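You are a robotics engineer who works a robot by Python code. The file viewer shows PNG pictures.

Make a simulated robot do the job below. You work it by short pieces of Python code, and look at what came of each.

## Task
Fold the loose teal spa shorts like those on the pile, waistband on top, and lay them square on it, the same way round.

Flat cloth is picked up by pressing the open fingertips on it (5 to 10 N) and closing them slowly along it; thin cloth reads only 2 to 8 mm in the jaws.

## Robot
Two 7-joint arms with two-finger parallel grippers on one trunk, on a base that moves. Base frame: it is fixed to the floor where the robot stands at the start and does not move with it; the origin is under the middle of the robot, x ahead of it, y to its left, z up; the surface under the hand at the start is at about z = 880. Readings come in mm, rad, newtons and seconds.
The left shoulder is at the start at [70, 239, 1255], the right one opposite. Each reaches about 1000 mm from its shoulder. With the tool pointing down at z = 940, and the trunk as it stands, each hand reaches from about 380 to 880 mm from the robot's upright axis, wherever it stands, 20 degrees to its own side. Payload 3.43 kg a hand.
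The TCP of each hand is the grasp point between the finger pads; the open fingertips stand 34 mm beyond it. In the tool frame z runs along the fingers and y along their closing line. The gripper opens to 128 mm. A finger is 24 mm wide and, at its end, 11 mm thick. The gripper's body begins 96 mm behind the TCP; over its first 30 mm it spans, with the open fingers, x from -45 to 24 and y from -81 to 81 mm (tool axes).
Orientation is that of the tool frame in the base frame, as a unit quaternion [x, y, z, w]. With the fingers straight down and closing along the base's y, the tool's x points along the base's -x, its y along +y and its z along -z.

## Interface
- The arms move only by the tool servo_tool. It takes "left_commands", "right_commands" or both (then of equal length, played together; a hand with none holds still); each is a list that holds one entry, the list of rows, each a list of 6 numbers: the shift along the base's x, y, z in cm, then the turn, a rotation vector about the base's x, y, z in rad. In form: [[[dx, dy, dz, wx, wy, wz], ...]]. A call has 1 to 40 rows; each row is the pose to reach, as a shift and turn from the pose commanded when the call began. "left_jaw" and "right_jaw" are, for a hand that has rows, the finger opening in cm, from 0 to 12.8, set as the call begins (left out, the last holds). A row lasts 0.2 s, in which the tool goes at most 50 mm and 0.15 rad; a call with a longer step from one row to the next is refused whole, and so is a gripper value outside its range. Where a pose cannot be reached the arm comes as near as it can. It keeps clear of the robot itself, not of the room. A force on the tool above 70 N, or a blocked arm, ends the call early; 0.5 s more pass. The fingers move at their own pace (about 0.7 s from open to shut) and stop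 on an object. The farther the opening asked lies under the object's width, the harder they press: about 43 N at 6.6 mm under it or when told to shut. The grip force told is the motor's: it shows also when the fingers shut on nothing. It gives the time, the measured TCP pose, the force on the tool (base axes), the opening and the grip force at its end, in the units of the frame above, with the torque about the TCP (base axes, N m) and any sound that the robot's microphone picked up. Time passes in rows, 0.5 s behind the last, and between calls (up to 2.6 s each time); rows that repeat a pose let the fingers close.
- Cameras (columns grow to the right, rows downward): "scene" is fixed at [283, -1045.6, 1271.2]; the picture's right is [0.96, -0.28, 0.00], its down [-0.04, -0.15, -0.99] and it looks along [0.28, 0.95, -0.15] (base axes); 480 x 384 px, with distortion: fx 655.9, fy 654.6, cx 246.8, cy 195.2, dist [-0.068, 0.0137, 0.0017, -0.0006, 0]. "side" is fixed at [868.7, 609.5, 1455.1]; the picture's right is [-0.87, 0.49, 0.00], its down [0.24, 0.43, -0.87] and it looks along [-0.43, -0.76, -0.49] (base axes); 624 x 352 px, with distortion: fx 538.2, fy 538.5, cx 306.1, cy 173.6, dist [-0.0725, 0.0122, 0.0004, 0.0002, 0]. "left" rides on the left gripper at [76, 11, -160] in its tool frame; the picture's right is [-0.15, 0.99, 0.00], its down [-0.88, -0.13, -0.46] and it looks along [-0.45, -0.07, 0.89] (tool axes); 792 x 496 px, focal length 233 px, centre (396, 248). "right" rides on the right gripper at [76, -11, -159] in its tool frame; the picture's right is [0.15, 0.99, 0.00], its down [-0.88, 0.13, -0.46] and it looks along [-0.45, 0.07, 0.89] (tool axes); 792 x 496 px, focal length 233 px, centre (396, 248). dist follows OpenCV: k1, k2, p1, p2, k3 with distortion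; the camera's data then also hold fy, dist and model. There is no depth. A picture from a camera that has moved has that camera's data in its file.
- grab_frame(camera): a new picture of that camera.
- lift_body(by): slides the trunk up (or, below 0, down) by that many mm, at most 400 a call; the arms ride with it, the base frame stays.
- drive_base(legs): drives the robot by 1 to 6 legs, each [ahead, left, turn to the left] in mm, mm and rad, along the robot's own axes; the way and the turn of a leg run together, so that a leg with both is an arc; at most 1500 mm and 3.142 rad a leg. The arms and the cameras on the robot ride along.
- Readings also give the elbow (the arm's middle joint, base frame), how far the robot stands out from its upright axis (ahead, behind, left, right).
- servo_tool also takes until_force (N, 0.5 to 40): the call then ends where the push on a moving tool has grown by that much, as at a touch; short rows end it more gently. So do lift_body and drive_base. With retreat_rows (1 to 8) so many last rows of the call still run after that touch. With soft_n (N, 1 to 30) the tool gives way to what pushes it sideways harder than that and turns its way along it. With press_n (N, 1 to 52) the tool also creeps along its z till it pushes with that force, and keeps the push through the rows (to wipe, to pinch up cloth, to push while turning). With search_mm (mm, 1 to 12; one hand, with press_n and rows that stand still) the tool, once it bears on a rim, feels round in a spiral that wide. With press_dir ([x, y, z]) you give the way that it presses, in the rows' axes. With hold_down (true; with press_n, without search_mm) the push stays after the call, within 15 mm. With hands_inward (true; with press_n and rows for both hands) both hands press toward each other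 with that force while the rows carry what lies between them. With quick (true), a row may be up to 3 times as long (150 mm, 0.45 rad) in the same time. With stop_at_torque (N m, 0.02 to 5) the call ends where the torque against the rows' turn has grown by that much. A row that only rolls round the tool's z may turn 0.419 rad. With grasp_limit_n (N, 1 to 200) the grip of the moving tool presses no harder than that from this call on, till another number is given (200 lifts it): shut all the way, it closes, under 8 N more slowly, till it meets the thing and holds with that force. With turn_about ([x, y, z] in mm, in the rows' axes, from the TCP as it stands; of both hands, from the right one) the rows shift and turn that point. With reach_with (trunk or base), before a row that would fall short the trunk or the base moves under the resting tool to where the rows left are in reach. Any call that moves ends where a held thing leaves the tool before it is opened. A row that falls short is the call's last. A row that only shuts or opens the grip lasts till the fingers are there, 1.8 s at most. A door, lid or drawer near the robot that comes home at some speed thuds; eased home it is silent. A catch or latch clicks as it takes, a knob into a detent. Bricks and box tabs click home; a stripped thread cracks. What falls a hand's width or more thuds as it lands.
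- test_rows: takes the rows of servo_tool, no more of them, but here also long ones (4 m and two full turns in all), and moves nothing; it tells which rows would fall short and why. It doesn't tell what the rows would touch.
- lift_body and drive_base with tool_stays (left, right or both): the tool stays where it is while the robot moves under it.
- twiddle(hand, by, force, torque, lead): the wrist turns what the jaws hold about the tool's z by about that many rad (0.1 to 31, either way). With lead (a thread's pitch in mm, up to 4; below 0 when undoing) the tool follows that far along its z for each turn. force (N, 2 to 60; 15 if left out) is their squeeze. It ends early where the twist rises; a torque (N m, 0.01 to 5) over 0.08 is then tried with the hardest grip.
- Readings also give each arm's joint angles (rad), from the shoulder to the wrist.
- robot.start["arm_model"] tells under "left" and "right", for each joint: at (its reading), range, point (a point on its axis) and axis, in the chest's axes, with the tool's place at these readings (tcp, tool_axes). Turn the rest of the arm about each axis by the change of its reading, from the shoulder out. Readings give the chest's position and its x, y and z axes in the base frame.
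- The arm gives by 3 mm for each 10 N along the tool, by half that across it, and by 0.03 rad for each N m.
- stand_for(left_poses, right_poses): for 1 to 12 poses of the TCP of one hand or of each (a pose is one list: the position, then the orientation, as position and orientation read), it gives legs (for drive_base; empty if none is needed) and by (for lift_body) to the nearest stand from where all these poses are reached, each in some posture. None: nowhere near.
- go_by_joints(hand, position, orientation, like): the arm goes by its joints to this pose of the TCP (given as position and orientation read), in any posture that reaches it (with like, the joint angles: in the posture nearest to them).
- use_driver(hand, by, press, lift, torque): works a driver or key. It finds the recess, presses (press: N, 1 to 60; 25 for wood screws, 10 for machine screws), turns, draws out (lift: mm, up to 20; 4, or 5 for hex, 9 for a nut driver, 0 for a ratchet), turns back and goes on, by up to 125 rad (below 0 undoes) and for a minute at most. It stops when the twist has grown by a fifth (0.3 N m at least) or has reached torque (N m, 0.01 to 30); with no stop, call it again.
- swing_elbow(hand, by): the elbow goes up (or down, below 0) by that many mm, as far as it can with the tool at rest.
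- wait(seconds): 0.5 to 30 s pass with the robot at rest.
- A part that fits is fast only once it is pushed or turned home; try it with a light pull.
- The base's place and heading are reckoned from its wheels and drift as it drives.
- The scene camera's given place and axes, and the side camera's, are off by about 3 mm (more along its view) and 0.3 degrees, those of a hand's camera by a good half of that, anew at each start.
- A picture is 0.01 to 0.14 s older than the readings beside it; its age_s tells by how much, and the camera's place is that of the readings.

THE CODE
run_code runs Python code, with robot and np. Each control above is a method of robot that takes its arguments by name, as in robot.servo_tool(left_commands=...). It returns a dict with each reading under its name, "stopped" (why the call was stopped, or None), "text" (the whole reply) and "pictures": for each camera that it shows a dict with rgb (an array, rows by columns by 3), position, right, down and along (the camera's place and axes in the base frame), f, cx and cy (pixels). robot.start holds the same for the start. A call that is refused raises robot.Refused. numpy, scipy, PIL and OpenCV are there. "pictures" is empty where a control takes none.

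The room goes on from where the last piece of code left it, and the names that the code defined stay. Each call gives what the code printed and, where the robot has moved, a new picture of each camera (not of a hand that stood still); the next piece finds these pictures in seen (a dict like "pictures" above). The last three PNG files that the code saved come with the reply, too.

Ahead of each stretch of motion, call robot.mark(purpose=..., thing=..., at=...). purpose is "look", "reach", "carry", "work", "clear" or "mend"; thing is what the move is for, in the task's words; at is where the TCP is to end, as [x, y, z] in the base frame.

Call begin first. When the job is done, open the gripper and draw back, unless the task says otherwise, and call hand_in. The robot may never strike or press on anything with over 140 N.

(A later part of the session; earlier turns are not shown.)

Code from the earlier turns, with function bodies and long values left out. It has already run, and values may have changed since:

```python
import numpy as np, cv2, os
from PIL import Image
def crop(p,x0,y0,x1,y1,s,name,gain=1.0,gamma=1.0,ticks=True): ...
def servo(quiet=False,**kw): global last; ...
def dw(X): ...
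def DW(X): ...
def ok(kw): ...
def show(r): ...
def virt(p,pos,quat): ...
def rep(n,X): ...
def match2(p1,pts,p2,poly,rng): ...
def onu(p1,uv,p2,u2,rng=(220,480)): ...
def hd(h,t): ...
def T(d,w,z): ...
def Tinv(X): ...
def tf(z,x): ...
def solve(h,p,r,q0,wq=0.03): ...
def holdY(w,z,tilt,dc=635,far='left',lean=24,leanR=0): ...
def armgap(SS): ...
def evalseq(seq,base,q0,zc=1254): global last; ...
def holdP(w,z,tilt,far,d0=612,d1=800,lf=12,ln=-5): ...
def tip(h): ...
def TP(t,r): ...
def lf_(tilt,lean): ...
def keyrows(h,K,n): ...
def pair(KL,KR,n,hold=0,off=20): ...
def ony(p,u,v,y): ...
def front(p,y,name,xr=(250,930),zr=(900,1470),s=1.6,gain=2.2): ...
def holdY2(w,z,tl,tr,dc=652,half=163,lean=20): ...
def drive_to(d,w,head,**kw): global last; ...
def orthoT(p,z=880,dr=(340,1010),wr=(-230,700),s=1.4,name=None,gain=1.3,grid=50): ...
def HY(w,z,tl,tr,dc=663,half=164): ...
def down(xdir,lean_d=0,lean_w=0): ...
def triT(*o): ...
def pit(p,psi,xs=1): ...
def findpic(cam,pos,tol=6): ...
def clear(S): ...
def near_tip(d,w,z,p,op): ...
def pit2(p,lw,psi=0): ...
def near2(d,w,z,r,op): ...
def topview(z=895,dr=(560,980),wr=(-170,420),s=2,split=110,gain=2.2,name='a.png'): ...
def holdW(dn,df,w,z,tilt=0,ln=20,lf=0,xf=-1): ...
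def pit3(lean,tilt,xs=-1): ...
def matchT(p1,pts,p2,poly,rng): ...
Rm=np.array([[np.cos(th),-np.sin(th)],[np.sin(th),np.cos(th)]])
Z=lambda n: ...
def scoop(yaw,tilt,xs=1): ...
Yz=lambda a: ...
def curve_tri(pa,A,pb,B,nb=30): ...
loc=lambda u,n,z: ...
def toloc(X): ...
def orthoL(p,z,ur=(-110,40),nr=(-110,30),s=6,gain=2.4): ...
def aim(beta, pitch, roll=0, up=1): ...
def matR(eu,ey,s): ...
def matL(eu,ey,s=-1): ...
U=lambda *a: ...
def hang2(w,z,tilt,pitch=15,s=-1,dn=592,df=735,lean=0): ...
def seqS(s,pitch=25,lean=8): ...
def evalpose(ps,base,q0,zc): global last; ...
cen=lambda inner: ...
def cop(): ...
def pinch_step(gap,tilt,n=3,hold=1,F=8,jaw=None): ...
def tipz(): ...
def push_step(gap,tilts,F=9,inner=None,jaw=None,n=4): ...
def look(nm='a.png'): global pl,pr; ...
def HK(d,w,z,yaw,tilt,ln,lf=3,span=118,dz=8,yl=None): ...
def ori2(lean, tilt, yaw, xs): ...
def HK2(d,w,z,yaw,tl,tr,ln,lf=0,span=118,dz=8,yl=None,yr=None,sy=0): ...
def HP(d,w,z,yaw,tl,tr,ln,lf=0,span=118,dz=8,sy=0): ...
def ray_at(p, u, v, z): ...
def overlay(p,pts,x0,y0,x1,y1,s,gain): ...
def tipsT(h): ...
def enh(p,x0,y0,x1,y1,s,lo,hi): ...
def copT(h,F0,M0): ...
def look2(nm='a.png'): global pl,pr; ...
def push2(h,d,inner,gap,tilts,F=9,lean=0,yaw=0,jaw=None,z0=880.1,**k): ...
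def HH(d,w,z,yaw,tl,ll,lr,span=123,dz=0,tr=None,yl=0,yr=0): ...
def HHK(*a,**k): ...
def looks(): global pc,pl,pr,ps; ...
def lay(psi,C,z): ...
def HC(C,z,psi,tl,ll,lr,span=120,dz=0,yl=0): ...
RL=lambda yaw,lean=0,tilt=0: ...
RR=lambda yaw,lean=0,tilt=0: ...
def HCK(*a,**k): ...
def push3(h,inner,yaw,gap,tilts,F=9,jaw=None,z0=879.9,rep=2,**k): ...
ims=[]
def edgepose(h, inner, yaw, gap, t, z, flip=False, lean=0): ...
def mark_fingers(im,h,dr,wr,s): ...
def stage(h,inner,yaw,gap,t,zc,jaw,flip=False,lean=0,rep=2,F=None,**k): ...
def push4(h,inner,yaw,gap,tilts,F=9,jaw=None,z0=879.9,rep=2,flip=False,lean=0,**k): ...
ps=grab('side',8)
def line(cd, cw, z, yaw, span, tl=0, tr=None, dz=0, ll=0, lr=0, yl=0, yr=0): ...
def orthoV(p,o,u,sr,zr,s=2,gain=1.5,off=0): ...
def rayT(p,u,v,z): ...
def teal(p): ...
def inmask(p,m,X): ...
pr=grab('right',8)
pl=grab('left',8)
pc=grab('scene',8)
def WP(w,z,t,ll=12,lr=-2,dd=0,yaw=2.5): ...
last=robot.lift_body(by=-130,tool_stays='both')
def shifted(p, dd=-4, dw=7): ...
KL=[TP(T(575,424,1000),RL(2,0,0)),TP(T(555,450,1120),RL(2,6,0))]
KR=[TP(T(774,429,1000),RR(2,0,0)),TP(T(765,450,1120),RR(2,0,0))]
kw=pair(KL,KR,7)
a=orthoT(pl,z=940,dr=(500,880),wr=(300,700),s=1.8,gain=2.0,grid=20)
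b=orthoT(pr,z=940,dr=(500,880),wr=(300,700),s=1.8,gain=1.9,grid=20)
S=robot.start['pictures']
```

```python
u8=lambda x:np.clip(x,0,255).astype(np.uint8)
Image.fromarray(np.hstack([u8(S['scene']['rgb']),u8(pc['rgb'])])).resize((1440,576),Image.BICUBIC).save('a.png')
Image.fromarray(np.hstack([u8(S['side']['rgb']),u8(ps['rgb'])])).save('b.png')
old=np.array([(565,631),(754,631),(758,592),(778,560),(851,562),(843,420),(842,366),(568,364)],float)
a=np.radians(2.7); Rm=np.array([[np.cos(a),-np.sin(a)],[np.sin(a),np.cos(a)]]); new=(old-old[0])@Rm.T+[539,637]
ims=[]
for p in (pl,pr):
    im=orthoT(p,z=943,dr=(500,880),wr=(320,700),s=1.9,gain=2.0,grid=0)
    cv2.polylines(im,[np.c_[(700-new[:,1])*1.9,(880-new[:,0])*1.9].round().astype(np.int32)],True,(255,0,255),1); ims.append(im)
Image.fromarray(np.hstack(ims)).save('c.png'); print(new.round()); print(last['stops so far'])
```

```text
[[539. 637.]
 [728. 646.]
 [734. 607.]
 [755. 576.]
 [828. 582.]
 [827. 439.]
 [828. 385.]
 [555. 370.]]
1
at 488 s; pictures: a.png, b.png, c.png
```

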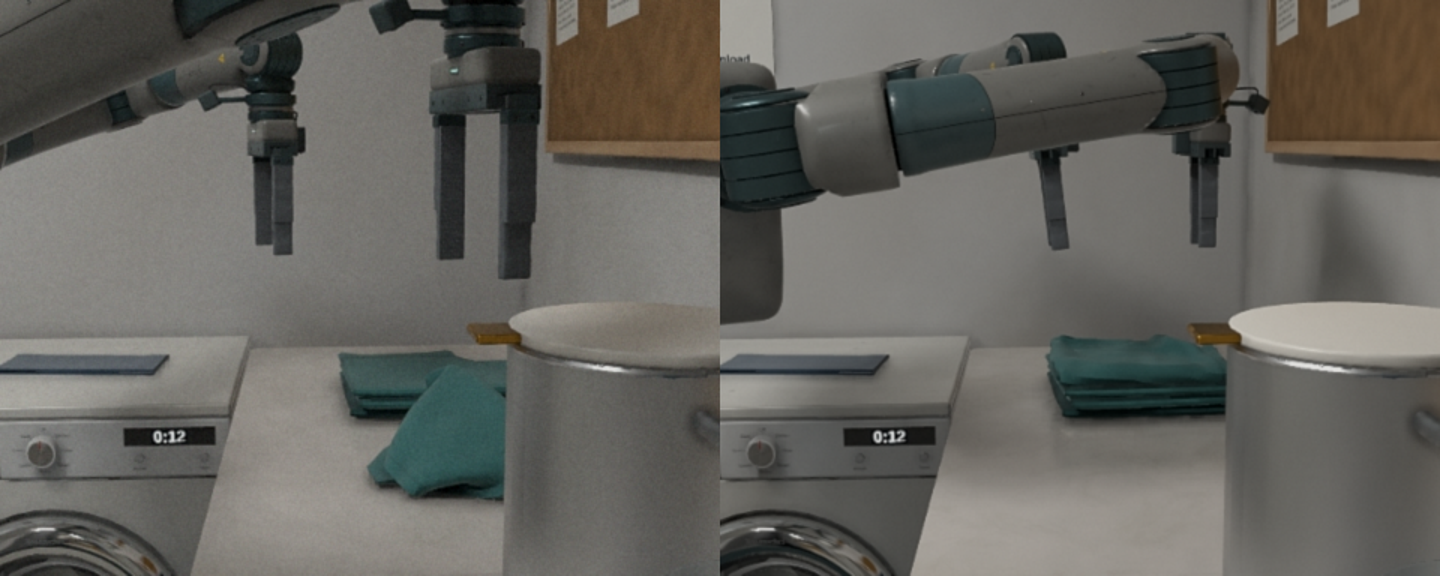

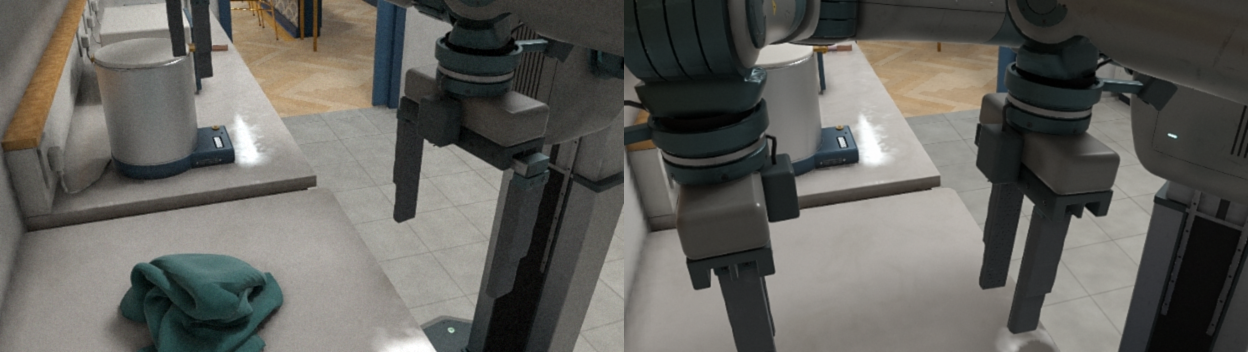

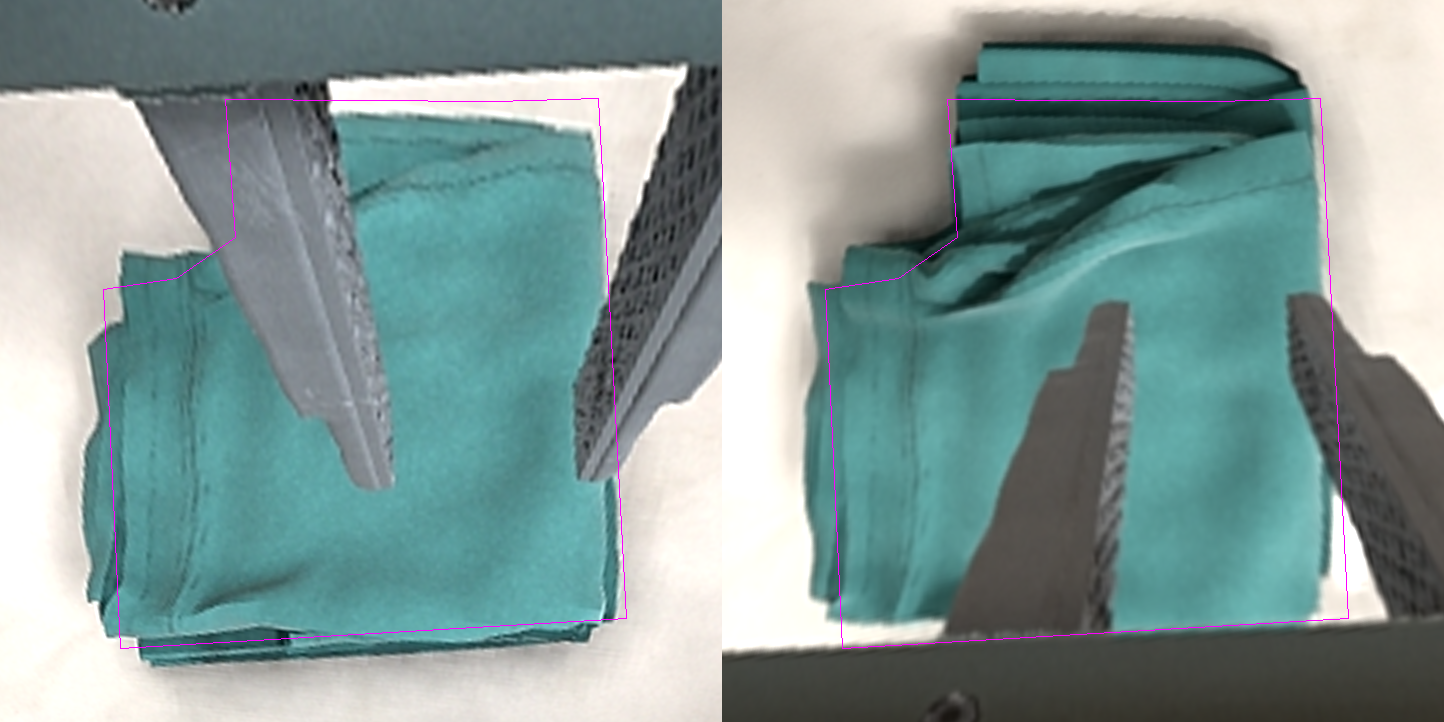

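Request:
hand_in()

```text
Handed in.
```

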